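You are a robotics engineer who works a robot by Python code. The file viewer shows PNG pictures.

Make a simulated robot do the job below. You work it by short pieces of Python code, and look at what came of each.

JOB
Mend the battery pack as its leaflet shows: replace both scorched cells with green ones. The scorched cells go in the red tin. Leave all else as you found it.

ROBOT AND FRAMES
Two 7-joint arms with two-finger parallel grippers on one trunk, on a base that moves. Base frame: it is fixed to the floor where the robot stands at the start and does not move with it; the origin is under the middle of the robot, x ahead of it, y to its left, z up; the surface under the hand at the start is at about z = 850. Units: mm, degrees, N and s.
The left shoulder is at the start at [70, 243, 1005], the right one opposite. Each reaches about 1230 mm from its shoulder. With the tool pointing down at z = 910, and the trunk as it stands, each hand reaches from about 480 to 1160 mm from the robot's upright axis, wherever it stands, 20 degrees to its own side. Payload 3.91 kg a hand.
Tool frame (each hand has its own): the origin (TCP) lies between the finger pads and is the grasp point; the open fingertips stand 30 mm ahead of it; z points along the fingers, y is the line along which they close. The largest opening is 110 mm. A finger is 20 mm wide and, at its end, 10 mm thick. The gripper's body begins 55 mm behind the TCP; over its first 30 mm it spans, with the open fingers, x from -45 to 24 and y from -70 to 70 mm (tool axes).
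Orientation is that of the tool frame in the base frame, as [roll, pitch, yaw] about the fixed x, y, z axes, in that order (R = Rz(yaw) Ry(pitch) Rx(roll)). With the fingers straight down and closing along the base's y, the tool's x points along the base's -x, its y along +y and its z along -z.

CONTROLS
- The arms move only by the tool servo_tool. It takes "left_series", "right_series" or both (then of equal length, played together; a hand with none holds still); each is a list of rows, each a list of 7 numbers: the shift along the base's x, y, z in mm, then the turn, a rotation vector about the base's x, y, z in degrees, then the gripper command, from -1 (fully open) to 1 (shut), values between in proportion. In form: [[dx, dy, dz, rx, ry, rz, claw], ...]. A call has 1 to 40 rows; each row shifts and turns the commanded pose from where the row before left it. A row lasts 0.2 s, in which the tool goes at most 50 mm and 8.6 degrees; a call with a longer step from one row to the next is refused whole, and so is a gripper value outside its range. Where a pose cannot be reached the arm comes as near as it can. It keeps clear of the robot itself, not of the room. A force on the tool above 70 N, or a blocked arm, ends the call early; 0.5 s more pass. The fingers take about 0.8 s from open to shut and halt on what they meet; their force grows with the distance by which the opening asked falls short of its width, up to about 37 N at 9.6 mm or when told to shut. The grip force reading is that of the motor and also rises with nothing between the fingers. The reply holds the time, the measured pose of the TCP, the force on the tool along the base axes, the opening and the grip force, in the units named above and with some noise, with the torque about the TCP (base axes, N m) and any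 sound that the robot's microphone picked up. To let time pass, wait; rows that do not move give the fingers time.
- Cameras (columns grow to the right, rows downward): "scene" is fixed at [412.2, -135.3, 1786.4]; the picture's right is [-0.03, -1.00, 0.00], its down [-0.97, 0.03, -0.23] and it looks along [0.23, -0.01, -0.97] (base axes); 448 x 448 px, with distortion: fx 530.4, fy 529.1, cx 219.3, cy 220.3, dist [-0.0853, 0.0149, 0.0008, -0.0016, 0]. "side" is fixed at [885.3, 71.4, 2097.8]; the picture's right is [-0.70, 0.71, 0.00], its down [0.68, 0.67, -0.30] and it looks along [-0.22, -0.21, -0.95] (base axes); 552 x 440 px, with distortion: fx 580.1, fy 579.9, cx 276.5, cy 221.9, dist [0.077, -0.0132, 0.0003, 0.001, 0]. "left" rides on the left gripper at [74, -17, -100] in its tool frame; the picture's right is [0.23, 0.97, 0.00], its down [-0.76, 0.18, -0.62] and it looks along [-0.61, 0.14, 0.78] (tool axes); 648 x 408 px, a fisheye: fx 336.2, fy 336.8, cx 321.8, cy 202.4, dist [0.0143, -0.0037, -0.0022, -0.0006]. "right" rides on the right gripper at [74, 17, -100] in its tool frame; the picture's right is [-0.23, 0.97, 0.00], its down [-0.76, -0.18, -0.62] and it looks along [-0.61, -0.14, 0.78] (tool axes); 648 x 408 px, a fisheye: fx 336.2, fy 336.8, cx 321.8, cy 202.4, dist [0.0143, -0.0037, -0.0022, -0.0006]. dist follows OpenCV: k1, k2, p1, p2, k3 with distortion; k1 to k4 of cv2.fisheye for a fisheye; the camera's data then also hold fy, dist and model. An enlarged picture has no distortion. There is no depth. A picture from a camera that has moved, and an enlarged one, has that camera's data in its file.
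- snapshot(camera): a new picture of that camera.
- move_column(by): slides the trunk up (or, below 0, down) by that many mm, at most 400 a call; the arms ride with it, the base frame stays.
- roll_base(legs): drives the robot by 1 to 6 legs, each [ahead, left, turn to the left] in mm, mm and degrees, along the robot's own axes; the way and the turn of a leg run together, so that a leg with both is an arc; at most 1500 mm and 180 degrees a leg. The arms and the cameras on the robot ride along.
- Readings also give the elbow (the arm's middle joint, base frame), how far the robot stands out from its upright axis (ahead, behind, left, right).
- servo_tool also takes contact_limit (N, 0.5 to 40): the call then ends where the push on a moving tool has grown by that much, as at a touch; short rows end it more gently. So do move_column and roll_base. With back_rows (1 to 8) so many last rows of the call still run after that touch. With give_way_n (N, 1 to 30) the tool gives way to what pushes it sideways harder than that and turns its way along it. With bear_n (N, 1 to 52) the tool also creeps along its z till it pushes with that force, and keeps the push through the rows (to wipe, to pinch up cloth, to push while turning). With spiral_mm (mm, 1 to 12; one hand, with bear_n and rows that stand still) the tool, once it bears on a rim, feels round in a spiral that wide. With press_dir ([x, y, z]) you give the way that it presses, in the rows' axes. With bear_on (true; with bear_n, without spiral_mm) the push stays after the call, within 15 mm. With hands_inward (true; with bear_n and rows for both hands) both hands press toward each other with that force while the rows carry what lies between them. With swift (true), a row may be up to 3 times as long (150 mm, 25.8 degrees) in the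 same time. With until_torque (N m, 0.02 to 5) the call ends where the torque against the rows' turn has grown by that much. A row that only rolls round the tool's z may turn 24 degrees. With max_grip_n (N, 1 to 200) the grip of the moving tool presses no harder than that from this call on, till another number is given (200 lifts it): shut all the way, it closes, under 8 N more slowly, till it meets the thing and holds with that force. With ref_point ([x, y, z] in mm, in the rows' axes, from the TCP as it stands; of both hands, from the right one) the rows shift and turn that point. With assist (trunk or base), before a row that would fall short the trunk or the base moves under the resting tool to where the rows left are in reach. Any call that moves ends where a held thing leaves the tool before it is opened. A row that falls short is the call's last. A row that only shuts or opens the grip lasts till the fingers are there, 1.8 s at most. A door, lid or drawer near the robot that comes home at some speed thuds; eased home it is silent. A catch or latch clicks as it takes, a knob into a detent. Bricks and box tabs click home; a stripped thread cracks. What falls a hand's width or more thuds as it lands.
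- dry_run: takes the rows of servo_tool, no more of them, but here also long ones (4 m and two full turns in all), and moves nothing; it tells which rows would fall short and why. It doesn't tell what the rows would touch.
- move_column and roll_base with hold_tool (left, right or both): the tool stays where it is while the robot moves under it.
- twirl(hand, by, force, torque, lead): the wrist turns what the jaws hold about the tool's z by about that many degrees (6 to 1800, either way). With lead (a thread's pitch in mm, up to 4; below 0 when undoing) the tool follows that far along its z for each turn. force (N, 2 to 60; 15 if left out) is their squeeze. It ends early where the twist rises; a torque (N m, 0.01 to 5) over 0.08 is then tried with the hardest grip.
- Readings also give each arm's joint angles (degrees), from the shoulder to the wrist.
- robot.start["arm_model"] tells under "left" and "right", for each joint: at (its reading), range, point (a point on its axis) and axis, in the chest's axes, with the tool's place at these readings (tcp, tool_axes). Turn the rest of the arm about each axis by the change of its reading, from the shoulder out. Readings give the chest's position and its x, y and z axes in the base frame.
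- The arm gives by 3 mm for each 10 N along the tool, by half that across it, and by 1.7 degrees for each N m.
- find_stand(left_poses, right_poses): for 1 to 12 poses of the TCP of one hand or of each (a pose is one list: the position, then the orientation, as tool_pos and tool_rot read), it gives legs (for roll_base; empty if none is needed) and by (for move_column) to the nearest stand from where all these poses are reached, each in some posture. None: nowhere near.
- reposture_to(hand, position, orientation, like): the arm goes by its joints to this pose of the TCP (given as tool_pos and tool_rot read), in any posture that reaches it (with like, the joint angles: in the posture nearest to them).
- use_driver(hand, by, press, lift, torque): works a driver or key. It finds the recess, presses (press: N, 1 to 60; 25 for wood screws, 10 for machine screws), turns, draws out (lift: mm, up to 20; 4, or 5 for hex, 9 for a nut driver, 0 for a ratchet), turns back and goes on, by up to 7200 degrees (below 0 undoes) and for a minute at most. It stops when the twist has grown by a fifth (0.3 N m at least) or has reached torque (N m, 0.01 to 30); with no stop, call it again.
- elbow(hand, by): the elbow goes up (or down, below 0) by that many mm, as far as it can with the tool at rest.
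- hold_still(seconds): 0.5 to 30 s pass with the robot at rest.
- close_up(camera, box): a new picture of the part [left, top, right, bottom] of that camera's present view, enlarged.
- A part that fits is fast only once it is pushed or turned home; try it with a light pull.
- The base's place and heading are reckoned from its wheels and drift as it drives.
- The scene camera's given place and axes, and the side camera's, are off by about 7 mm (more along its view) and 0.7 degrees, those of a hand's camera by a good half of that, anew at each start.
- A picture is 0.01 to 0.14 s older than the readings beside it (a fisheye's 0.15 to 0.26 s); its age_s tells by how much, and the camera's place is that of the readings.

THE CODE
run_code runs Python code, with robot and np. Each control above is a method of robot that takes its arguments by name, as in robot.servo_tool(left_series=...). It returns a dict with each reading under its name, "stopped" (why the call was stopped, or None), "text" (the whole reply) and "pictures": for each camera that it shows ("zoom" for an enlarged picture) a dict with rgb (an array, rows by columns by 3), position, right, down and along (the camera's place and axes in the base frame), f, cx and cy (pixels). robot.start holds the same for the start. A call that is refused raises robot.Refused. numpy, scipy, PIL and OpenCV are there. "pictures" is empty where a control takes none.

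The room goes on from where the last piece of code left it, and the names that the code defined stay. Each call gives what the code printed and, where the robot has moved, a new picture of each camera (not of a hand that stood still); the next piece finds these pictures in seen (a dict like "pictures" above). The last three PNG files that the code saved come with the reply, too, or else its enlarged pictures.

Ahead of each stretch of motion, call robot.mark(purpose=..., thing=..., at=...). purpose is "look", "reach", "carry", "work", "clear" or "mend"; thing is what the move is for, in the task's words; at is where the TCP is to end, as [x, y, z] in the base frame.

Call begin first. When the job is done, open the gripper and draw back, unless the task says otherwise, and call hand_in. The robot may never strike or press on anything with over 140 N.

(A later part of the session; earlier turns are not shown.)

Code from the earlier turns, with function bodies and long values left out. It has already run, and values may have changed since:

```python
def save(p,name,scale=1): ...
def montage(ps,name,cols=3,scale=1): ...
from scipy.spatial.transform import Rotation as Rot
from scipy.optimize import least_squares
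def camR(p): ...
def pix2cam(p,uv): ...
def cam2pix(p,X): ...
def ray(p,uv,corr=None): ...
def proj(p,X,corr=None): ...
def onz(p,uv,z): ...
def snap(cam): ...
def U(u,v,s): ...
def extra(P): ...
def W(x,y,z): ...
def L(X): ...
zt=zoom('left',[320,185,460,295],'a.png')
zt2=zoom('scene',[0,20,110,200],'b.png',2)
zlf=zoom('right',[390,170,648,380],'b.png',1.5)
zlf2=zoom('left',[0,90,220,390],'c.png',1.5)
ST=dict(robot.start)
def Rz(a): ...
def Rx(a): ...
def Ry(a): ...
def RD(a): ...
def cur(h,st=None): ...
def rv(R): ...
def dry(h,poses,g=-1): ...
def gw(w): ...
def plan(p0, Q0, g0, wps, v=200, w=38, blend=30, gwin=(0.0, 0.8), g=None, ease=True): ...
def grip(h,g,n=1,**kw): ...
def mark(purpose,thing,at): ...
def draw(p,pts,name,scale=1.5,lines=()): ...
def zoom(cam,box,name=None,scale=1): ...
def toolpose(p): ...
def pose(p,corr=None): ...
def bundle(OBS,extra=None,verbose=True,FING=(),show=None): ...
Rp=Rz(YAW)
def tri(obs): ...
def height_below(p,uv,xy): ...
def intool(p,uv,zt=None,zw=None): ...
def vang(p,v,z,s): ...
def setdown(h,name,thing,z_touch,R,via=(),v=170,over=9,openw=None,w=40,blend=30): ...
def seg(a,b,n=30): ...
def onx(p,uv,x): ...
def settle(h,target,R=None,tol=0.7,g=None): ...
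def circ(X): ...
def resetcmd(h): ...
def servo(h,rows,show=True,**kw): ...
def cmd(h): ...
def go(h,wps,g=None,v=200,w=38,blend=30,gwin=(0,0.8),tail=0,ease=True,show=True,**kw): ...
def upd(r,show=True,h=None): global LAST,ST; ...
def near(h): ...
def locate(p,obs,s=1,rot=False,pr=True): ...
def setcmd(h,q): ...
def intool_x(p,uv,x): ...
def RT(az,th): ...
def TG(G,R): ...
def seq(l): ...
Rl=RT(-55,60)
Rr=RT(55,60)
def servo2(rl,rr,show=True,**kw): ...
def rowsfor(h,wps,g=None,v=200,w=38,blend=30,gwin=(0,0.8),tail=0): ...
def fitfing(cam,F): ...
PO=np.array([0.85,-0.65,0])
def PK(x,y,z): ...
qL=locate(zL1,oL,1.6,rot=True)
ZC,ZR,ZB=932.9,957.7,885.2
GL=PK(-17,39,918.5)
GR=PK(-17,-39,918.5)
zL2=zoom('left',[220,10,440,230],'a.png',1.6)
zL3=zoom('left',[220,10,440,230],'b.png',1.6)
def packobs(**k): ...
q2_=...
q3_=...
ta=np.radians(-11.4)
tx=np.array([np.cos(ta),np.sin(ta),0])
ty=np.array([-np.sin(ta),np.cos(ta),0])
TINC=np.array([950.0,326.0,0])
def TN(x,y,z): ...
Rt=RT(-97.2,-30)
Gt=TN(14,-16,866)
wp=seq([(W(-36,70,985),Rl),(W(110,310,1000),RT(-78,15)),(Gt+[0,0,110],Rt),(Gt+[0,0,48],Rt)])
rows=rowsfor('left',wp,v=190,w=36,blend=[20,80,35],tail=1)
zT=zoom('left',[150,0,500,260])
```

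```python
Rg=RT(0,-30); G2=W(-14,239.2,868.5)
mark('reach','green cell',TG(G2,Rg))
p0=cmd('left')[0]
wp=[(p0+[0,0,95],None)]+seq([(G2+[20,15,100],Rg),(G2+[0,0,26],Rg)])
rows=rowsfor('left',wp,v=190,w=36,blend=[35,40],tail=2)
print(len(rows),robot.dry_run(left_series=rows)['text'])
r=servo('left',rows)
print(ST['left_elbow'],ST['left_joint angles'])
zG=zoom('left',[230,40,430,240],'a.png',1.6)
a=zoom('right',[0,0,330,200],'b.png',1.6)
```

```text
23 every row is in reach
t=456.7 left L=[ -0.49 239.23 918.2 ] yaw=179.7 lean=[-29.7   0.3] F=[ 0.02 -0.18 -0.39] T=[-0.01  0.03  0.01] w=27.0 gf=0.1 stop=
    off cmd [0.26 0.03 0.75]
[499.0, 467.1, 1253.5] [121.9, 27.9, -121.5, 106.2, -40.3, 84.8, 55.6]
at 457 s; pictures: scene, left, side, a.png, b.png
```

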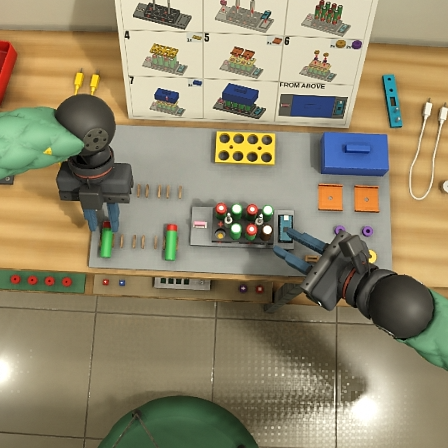

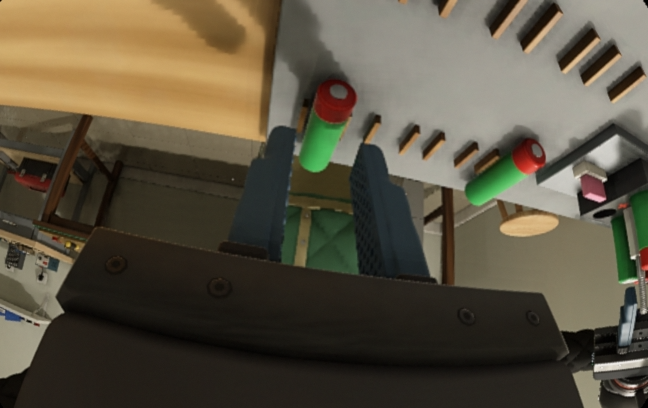

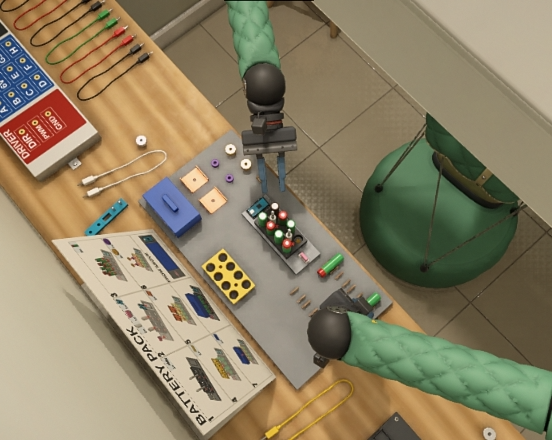

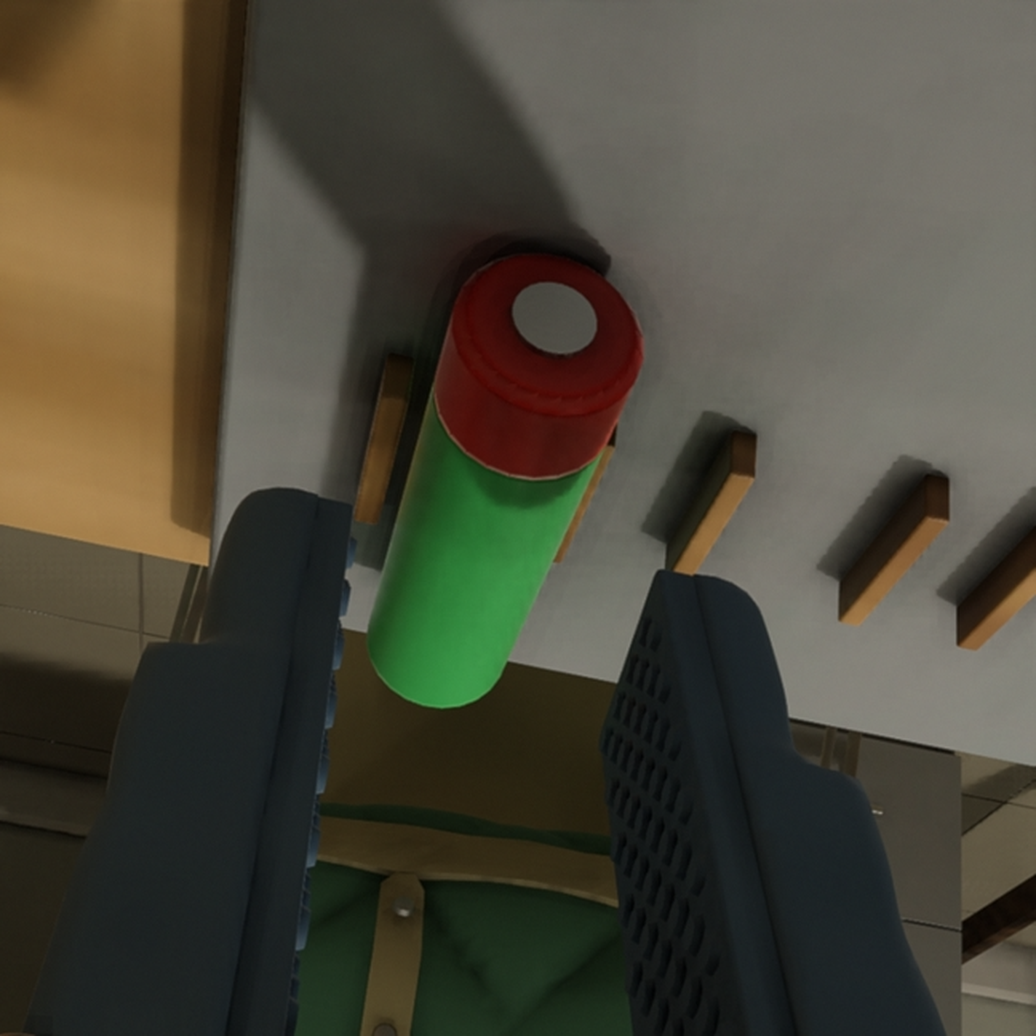

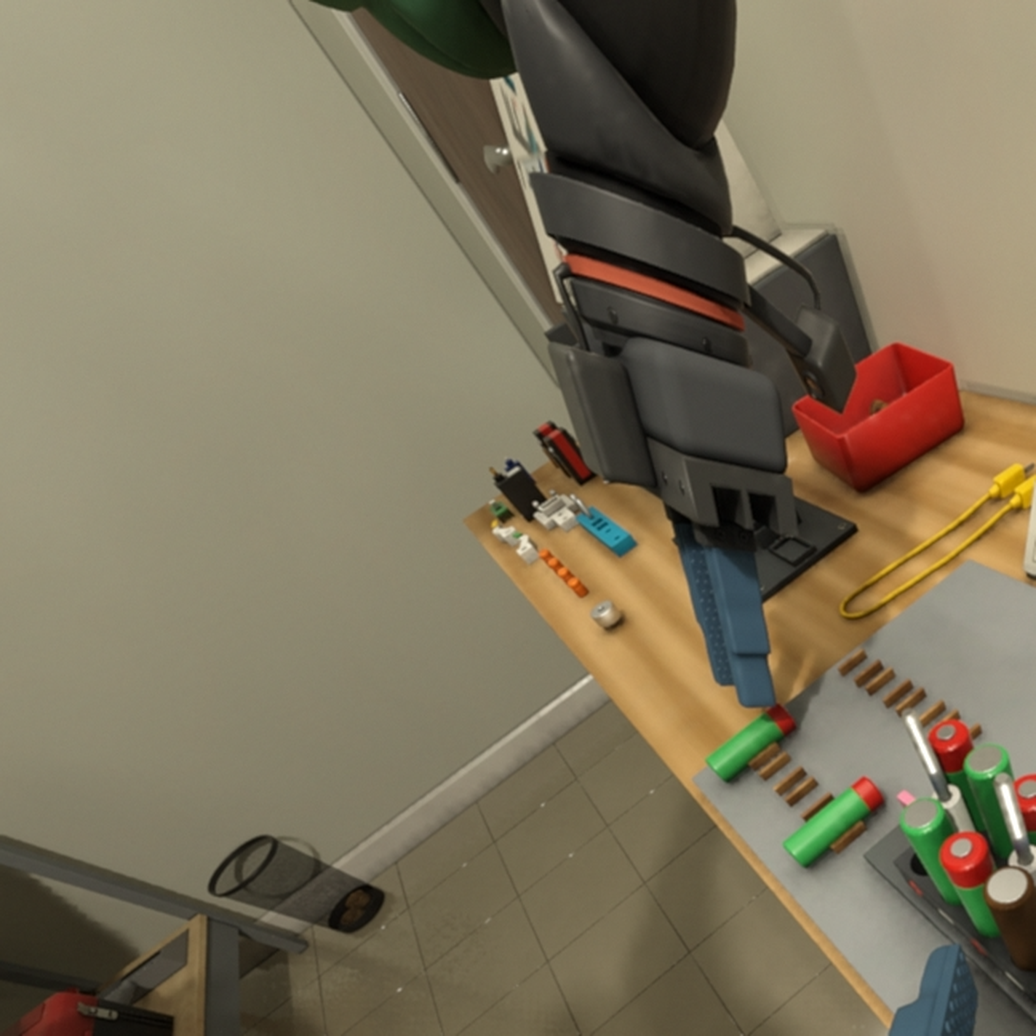

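```python
def fitcyl(p,s,top,sil,ring=(),R=9.0,T0=None,a0=None,sd=3.0,ring_s=12.0,fixdir=False,pr=True):
    o,d=ray(p,[U(*u,s) for u in sil]); a0=np.array(a0,float); a0/=np.linalg.norm(a0)
    e1=np.cross(a0,[0.3,0.5,0.8]); e1/=np.linalg.norm(e1); e2=np.cross(a0,e1)
    dr=ray(p,[U(*u,s) for u in ring])[1] if len(ring) else None
    def un(v): a=a0+np.radians(v[3])*e1+np.radians(v[4])*e2; return T0+v[:3],a/np.linalg.norm(a)
    def res(v):
        T,a=un(v); n=np.cross(d,a); n/=np.linalg.norm(n,axis=1,keepdims=True)
        r=list((np.abs(n@(T-o))-R)/0.12)
        if top is not None: r+=list((proj(p,T)[0]-U(*top,s))/1.0)
        if dr is not None:
            c=T-a*ring_s; X=o+dr*(((c-o)@a)/(dr@a))[:,None]; r+=list((np.linalg.norm(X-c,axis=1)-R)/0.4)
        return np.r_[r,v[:3]/sd,v[3:]/(0.05 if fixdir else 2.0)]
    s_=least_squares(res,np.zeros(5),loss='soft_l1'); T,a=un(s_.x)
    if pr: print('top',L(T),'dir',Rp.T@a*100,'res',res(s_.x)[:-5].round(1))
    return T,a
# check on a cell of known place
fitcyl(qL,1.6,(301,348),[(223,380),(221,450),(217,560),(373,400),(360,470),(345,580)],[(222,432),(250,462),(300,477),(340,468)],T0=PK(17,39,ZC),a0=[0,0,1],sd=0.1,fixdir=True); print(L(PK(17,39,ZC)))
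T,a=fitcyl(zG,1.6,(555,317),[(450,330),(434,392),(400,510),(370,630),(634,385),(603,452),(556,557),(507,660)],[(436,405),(470,455),(530,479),(580,470)],T0=W(0.4,239.2,868.5),a0=Rp[:,0])
```

```text
top [ 17.81  38.38 932.89] dir [  0.01  -0.   100.  ] res [0.7 1.  2.5 2.9 1.8 6.3 0.3 0.5 1.5 0.7 0.2 0.4]
[ 17.85  38.35 932.9 ]
top [  1.43 238.73 868.78] dir [99.99 -0.03  1.22] res [-0.2 -0.7  1.3 -0.8  0.1 -0.1  0.7 -0.9  0.4  0.9  0.5  0.5  0.5  0.4]
at 457 s; pictures: none, as the robot has not moved
```

```python
near('left')
Gp=T-Rp[:,0]*14.4+[0,0,0.2]
r=go('left',[(TG(Gp,Rg),Rg)],g=gw(24),v=50,tail=1)
r=grip('left',1.0,max_grip_n=35)
zG2=zoom('left',[230,40,430,240],'a.png',1.6)
assert 15<ST['left_width']<19.5
mark('carry','green cell',TG(GL,Rl))
p0=cmd('left')[0]
wp=[(p0+[0,0,55],None)]+seq([(W(-32,150,985),RT(-30,20)),(PK(-28,56,975),Rl),(PK(-17,39,962),Rl),(PK(-17,39,946),Rl)])
rows=rowsfor('left',wp,v=130,w=34,blend=[25,50,15,8],tail=2)
print(len(rows),robot.dry_run(left_series=rows)['text'])
r=servo('left',rows)
print(ST['left_elbow'],ST['left_joint angles'])
zL4=zoom('left',[220,10,440,230],'b.png',1.6)
zR4=zoom('right',[170,0,330,160],'c.png',1.6)
```

```text
t=458.2 left L=[ -0.33 238.44 892.5 ] yaw=-179.9 lean=[-29.9    0.05] F=[-0.08 -0.31  0.3 ] T=[ 0.   -0.05 -0.01] w=24.5 gf=0.1 stop=
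    off cmd [-0.61 -0.29  0.57]
t=459.0 left L=[ -0.16 238.86 892.3 ] yaw=179.9 lean=[-30.1    0.25] F=[0.36 0.8  0.56] T=[0.03 0.01 0.02] w=16.9 gf=36.9 stop=
    off cmd [-0.13  0.27  0.08]
24 every row is in reach
t=464.0 left L=[-30.23  57.07 959.5 ] yaw=124.7 lean=[ 29.43 -45.31] F=[-0.21  0.   -0.4 ] T=[ 0.05 -0.01 -0.02] w=16.9 gf=36.9 stop=
    off cmd [-0.91 -0.08  0.25]
[511.9, 506.0, 1186.9] [113.4, 32.5, -106.9, 132.4, -138.1, 35.8, 74.8]
at 464 s; pictures: scene, left, side, a.png, b.png, c.png
```

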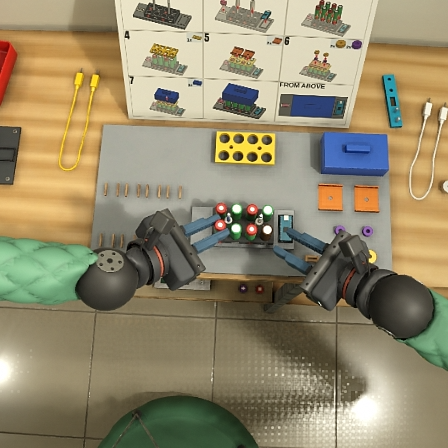

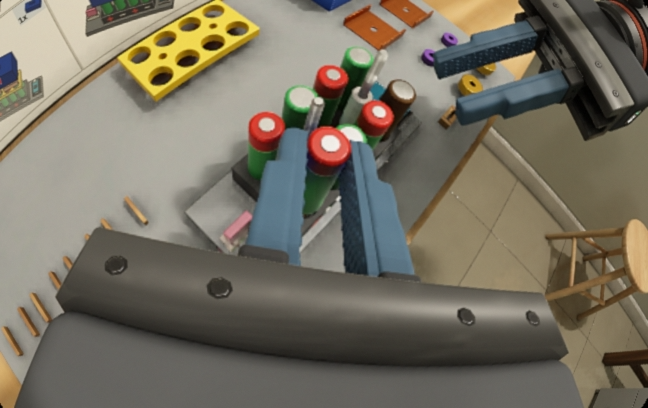

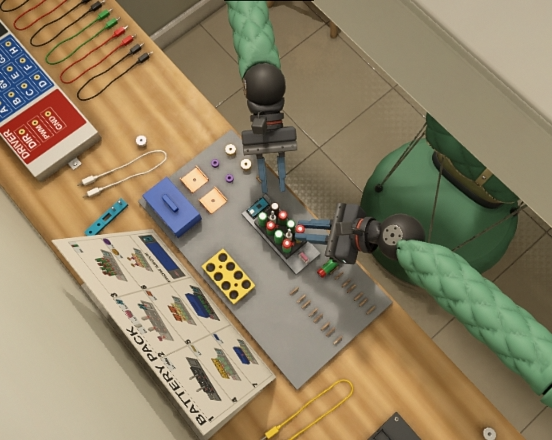

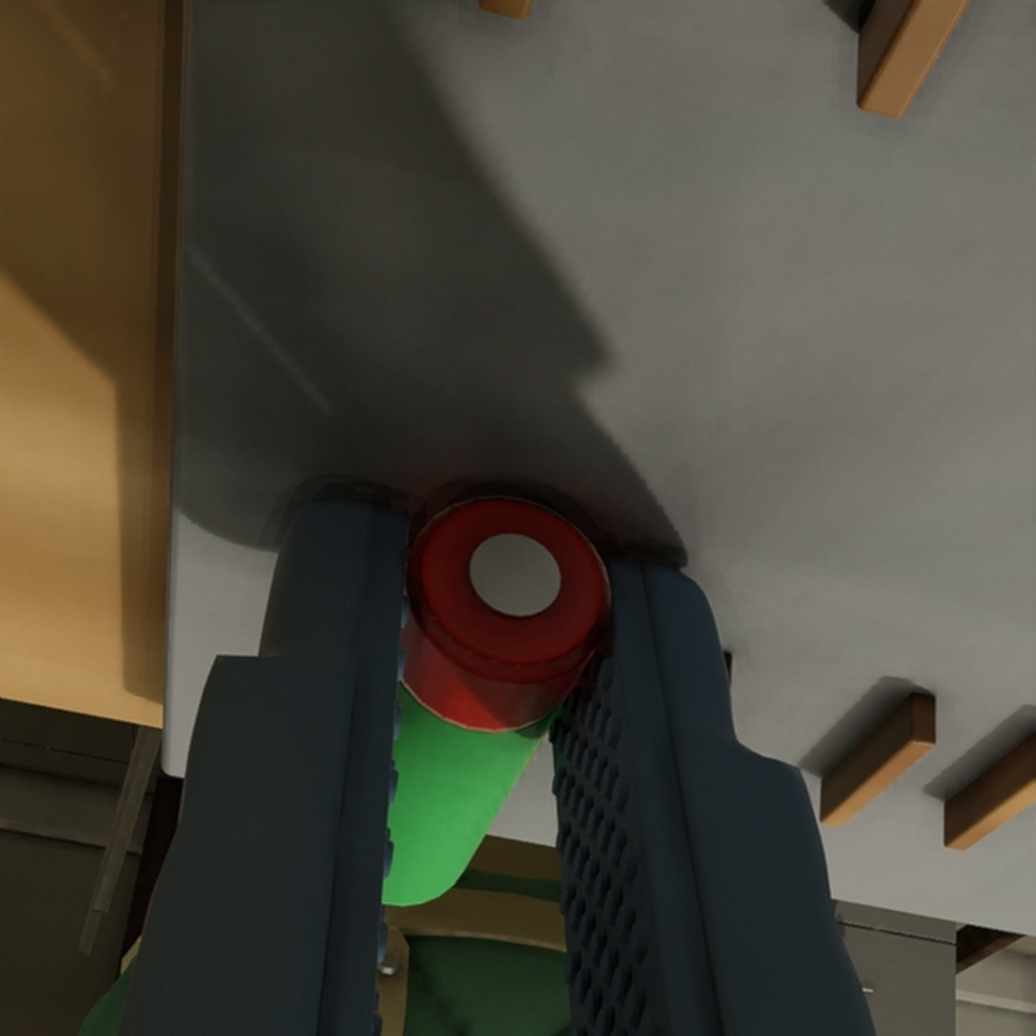

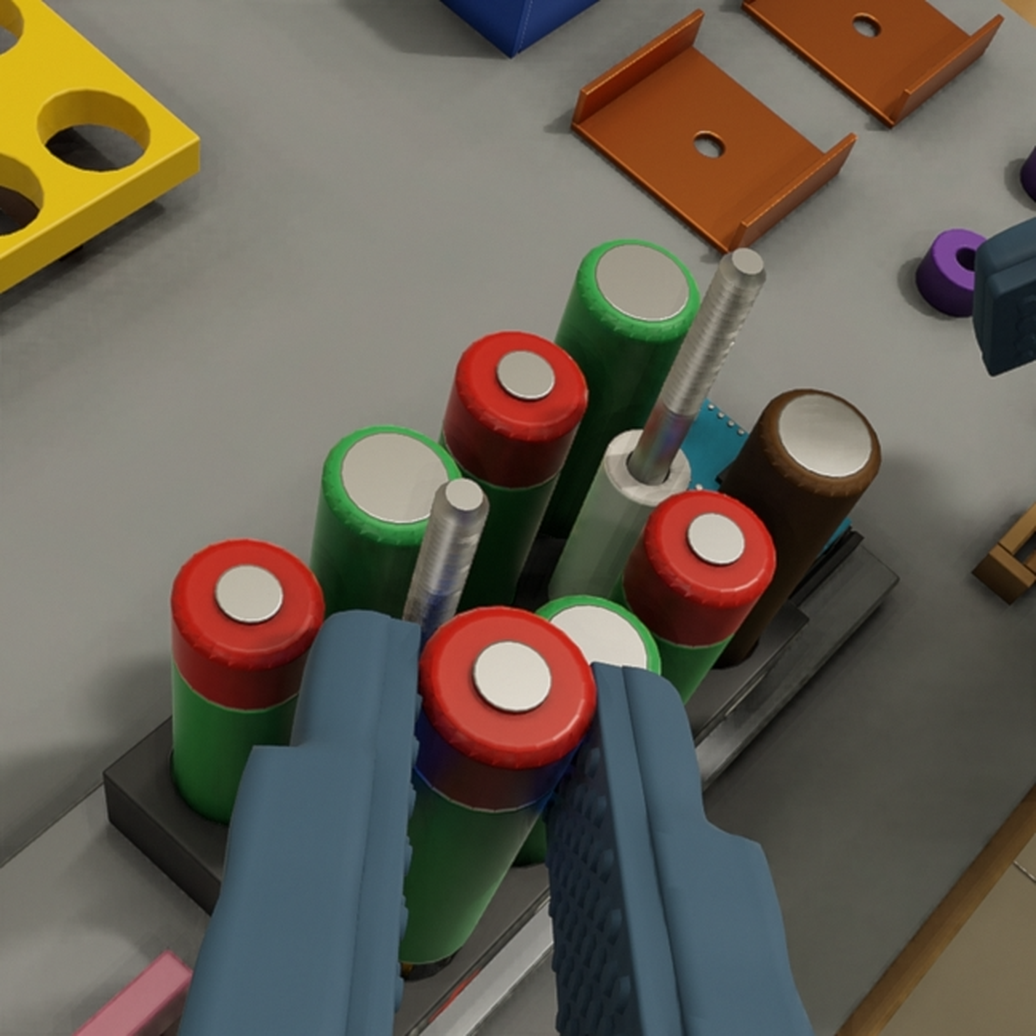

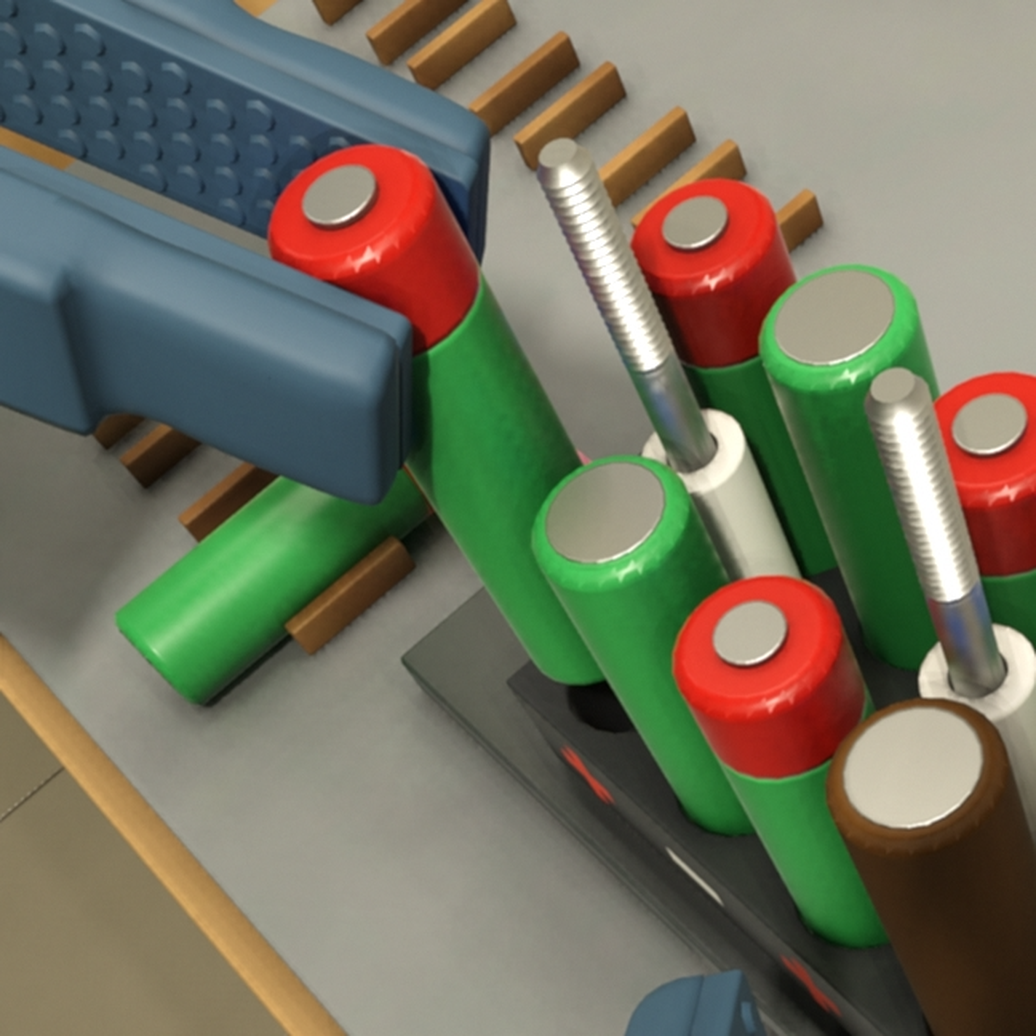

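```python
q4=locate(zL4,packobs(rL=(463,494),rR=(747,262),N3=(716,538),NR=(824,434),FL=(248,593),F3=(525,374),FR=(642,281),bFL=(104,774)),1.6,rot=True)
q4r=locate(zR4,packobs(rL=(559,153),rR=(894,386),N2=(605,512),N3=(750,633),NR=(913,767),FL=(695,222),F2=(833,318),F3=(989,424),bNL=(508,683)),1.6,rot=True)
def fitcyl2(views,T0,a0=(0,0,1),R=9.1,pr=True):
    a0=np.array(a0,float); e1=np.cross(a0,[0.3,0.5,0.8]); e1/=np.linalg.norm(e1); e2=np.cross(a0,e1)
    V=[(p,s,top)+ray(p,[U(*u,s) for u in sil]) for p,s,top,sil in views]
    def un(v): a=a0+np.radians(v[3])*e1+np.radians(v[4])*e2; return T0+v[:3],a/np.linalg.norm(a)
    def res(v):
        T,a=un(v); r=[]
        for p,s,top,o,d in V:
            n=np.cross(d,a); n/=np.linalg.norm(n,axis=1,keepdims=True)
            r+=list((np.abs(n@(T-o))-R-v[5])/0.12)+list(proj(p,T)[0]-U(*top,s))
        return np.r_[r,v[:3]/3,v[3:5]/2,v[5]/0.15]
    s_=least_squares(res,np.zeros(6),loss='soft_l1'); T,a=un(s_.x)
    if pr: print('top',L(T)-PO,'bottom',L(T-65*a)-PO,'dR',s_.x[5],'res',res(s_.x)[:-6].round(1))
    return T,a
T,a=fitcyl2([(q4,1.6,(512,677),[(541,812),(503,880),(470,940)]),(q4r,1.6,(338,195),[(410,470),(470,562),(535,662),(481,277),(530,365),(577,452)])],PK(-17,39,960.4))
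t,R=q4['tool']; print('in tool',R.T@(T-t),R.T@a)
```

```text
true tool [-30.83  57.99 960.16] minus reading [-0.6   0.93  0.66] rot [0.13 0.01 0.26] res [0.41 0.58 0.75 0.3  0.76 0.31 0.22 1.38]
true tool [-49.71 -84.71 949.86] minus reading [ 0.14  0.54 -1.04] rot [0.07 0.09 0.05] res [0.93 0.48 0.21 0.67 0.28 0.11 0.92 0.54 1.  ]
top [-18.3   39.79 959.54] bottom [-18.36  38.16 894.56] dR -0.06783106222213686 res [-0.  -0.2  0.2 -0.2 -0.2 -0.3 -0.1  0.3 -1.5  0.1  0.6 -0.4  0.3]
in tool [11.14 -0.14 20.27] [ 0.85 -0.01 -0.52]
at 464 s; pictures: none, as the robot has not moved
```

```python
def cellpose(q,T,a,target_top):
    t,R=q['tool']; ax=np.cross(a,[0,0,1.]); dR=Rot.from_rotvec(ax/np.linalg.norm(ax)*np.arcsin(np.linalg.norm(ax))).as_matrix()
    return np.array(target_top)+dR@(t-T),dR@R
setcmd('left',q4)
pa,Ra=cellpose(q4,T,a,PK(-17,39,953.5))
r=go('left',[(pa,Ra)],v=20,w=4)
r=go('left',[(pa+[0,0,-23.5],Ra)],v=14,ease=False,contact_limit=5)
zL5=zoom('left',[220,10,440,230],'a.png',1.6)
zR5=zoom('right',[170,0,330,160],'b.png',1.6)
```

```text
t=464.8 left L=[-28.3  54.  953.5] yaw=124.8 lean=[ 29.73 -44.2 ] F=[0.09 0.21 0.  ] T=[0.01 0.02 0.  ] w=16.9 gf=37.1 stop=
    off cmd [ 1.23 -3.18 -1.08]
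t=467.3 left L=[-28.23  54.51 933.4 ] yaw=124.8 lean=[ 29.67 -44.42] F=[-0.25 -0.72  2.6 ] T=[-0.12 -0.03  0.  ] w=16.9 gf=37.5 stop=stopped in row 9 (left hand): the force on the tool changed by as much as was asked; the commanded pose now li
at 467 s; pictures: scene, left, side, a.png, b.png
```

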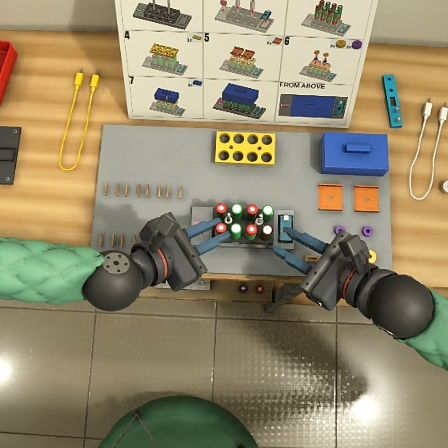

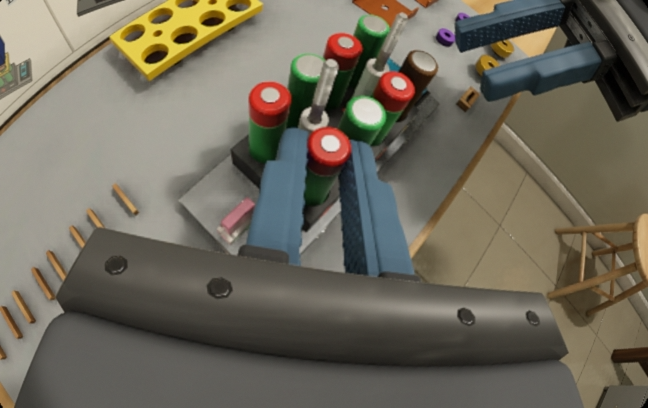

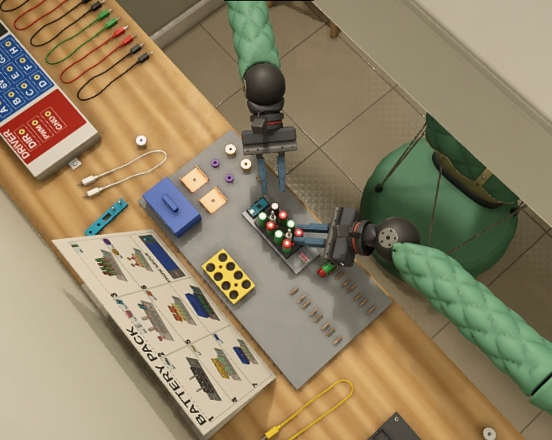

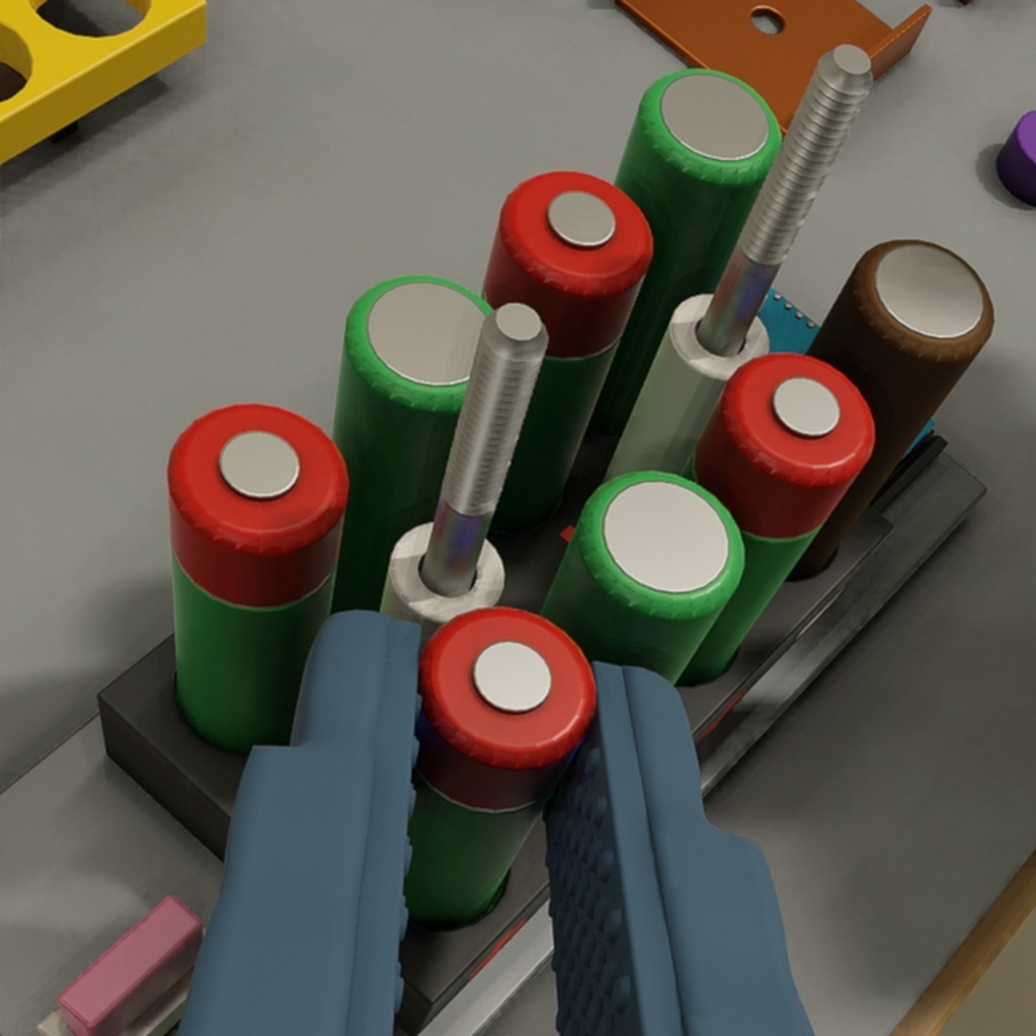

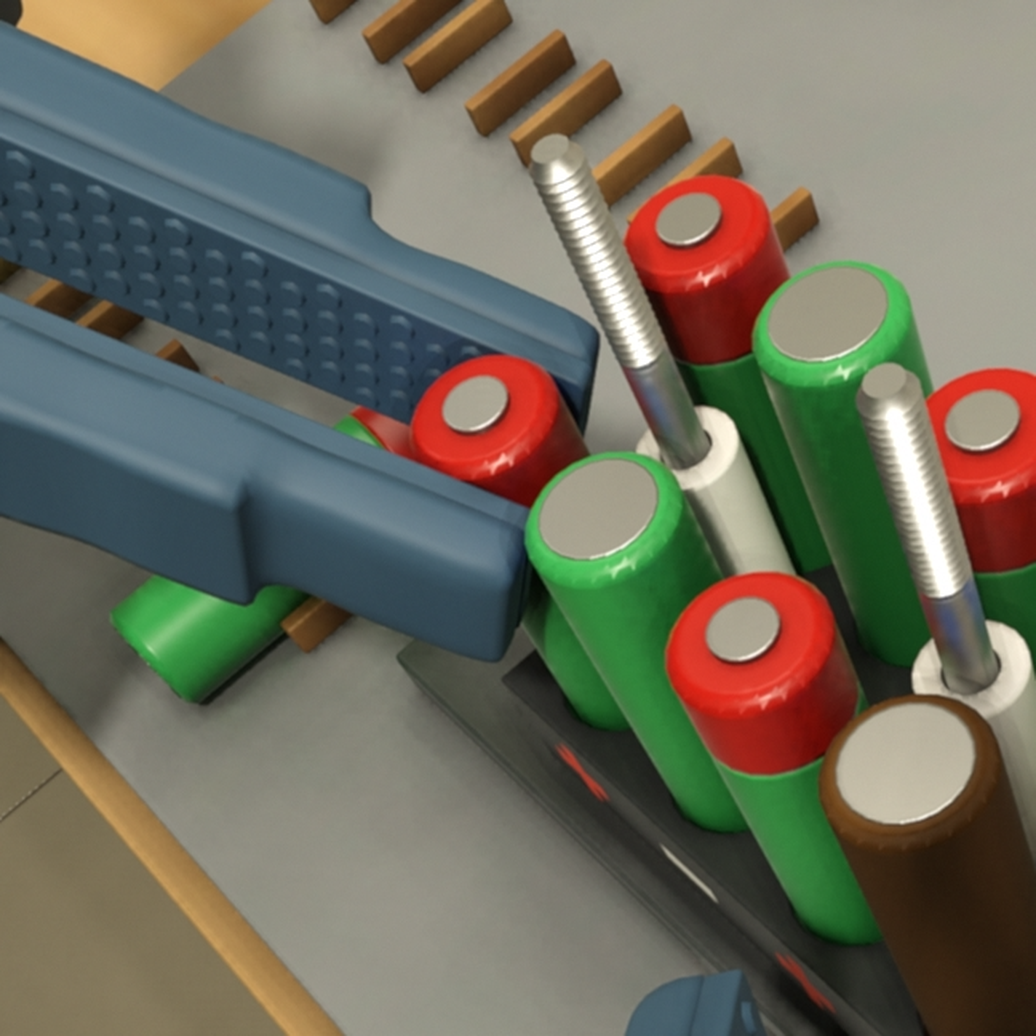

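```python
q5=locate(zL5,packobs(rL=(518,321),rR=(852,61),N2=(666,538),N3=(806,406),NR=(929,290),FL=(259,464),F3=(581,218),FR=(714,117),bFL=(98,694)),1.6,rot=True)
q5r=locate(zR5,packobs(rL=(552,149),rR=(886,381),N2=(598,508),N3=(742,629),NR=(905,762),FL=(688,218),F2=(827,313),F3=(982,419),bNL=(502,679)),1.6,rot=True)
X,e=tri([(q5,U(512,677,1.6)),(q5r,U(475,404,1.6))]); print('new cell top',L(X)-PO,e)
assert abs(X[2]-ZC)<0.8
PARK=np.array([540,470,1080.]); Rpark=RT(-70,20)
mark('clear','green cell',PARK)
r=grip('left',gw(25))
p0,R=cmd('left')
rows=rowsfor('left',[(p0-R[:,2]*55,None),(W(-80,260,1040),RT(-60,45)),(PARK,Rpark)],g=gw(60),gwin=(0.4,1),v=200,blend=[22,80])
print(len(rows),robot.dry_run(left_series=rows)['text'])
r=servo('left',rows)
print(ST['left_elbow'],ST['left_joint angles'])
zR6=zoom('right',[210,10,430,230],'a.png',1.6)
```

```text
true tool [-29.27  56.31 933.71] minus reading [-1.04  1.8   0.31] rot [0.12 0.15 0.25] res [0.83 0.97 2.08 0.52 0.48 0.67 0.27 0.43 3.02]
true tool [-49.54 -85.51 949.66] minus reading [ 0.12 -0.28 -1.04] rot [0.01 0.09 0.13] res [0.56 0.49 0.13 1.08 0.23 0.2  0.27 0.32 0.78]
new cell top [-16.75  38.11 932.73] [0.02 0.02]
t=467.9 left L=[-26.96  56.2  932.2 ] yaw=124.8 lean=[ 29.62 -44.37] F=[ 0.03 -0.07  1.35] T=[-0.    0.02  0.  ] w=25.1 gf=0.0 stop=
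    off cmd [ 1.28  1.7  -1.2 ]
18 every row is in reach
t=472.4 left L=[-126.48  646.9  1079.8 ] yaw=110.2 lean=[  6.37 -18.67] F=[-0.43  0.37 -0.6 ] T=[-0.04  0.02  0.  ] w=60.0 gf=0.1 stop=
    off cmd [ 0.06  0.61 -0.2 ]
[128.3, 780.4, 1061.2] [143.3, 85.3, -114.9, 119.4, -59.8, 96.0, -34.3]
at 472 s; pictures: scene, left, side, a.png
```

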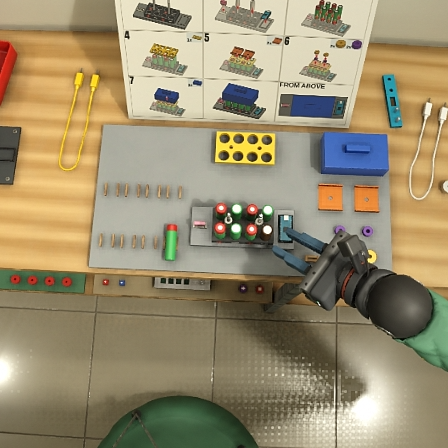

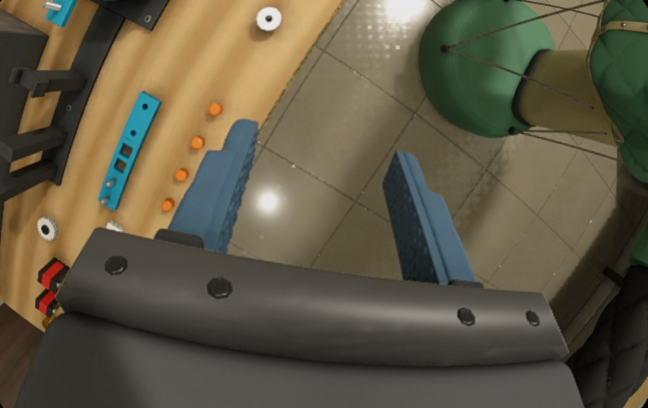

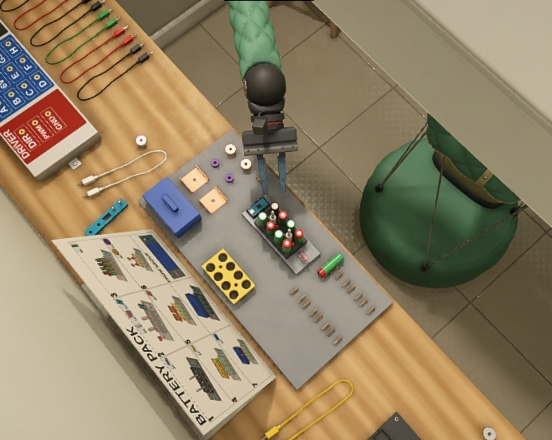

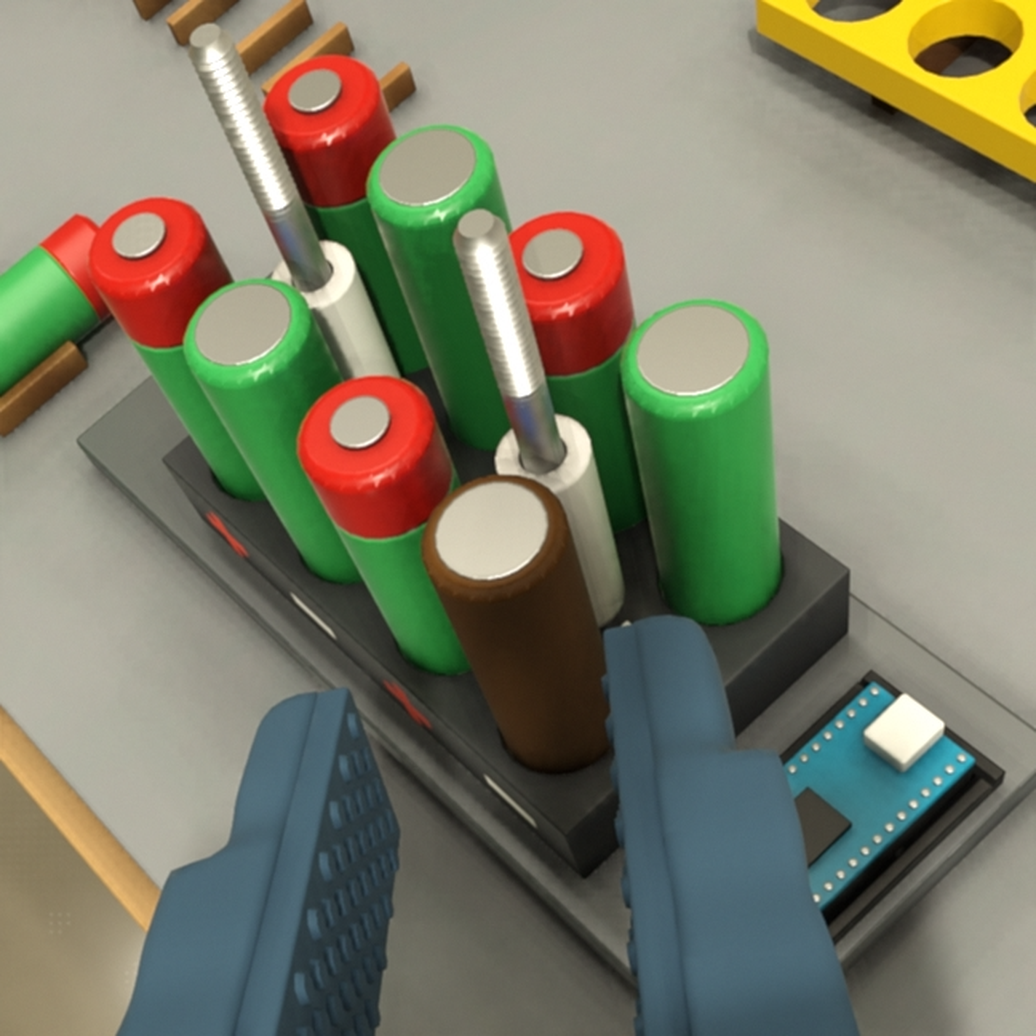

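```python
q6=locate(zR6,packobs(rR=(477,224),rL=(206,37),NR=(492,530),N3=(360,421),N2=(243,324),NL=(138,235),FR=(691,348),F3=(552,253),F2=(427,167),FL=(314,90),bFR=(849,570),bNR=(566,837),bNL=(164,460)),1.6,rot=True)
setcmd('right',q6)
mark('reach','right scorched cell',TG(GR,Rr))
r=go('right',[(TG(GR,Rr)-Rr[:,2]*20,Rr),(TG(GR,Rr),Rr)],v=45,blend=8,tail=1)
assert not r['stopped']
r=grip('right',1.0,max_grip_n=30)
zR7=zoom('right',[210,10,430,230],'a.png',1.6)
assert 15<ST['right_width']<19.5
mark('carry','right scorched cell',TG(GR,Rr)+[0,0,26])
r=go('right',[(cmd('right')[0]+[0,0,26],None)],v=22,ease=False,contact_limit=8)
zR8=zoom('right',[210,10,430,230],'b.png',1.6)
print(ST['right_elbow'],ST['right_joint angles'])
for az in (-110,-125,-140,-160,-187):
    Rt2=RT(az,-30); Gt2=TN(-30,-14,862)
    wp=seq([(W(-36,-66,1000),Rr),(W(-20,60,1060),RT(130,20)),(W(130,380,1030),RT(az-15,-15)),(Gt2+[0,0,110],Rt2),(Gt2+[0,0,10],Rt2)])
    rows=rowsfor('right',wp,v=220,w=38,blend=[20,80,80,35])
    print(az,len(rows),robot.dry_run(right_series=rows[:40])['text'])
```

```text
true tool [-50.03 -84.2  950.84] minus reading [-0.01  0.17 -0.66] rot [ 0.06  0.05 -0.02] res [0.67 0.19 0.91 0.44 0.16 1.45 0.92 0.23 0.19 0.18 1.13 1.15 1.32]
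t=474.8 right L=[-29.47 -59.79 931.6 ] yaw=-125.3 lean=[30.1  45.09] F=[ 0.26 -0.78 -0.5 ] T=[-0.01 -0.    0.01] w=26.2 gf=0.0 stop=
    off cmd [-0.15 -1.34 -0.15]
t=475.8 right L=[-28.94 -60.15 931.4 ] yaw=-125.2 lean=[29.94 45.14] F=[-0.48  0.13  0.51] T=[0.03 0.01 0.03] w=17.1 gf=25.9 stop=
    off cmd [ 0.39 -1.53 -0.33]
t=477.5 right L=[-27.57 -58.25 958.7 ] yaw=-125.2 lean=[29.78 45.1 ] F=[0.06 0.51 0.  ] T=[-0.03  0.05  0.01] w=17.1 gf=25.6 stop=
    off cmd [1.7  0.61 1.02]
[187.3, -770.5, 998.7] [77.6, 81.3, -69.9, 140.0, -96.7, 37.0, 13.2]
-110 36 right hand would fall short: row 32, 33 (row 32: joint 7 at its end (1 is at the shoulder); short by 28.0 mm and 3.0 degrees; another posture of the arm reaches the last pose; with assist the robot looks for a place from which the rows are in reach)
-125 34 every row is in reach
-140 32 every row is in reach
-160 30 every row is in reach
-187 29 every row is in reach
at 478 s; pictures: scene, right, side, a.png, b.png
```

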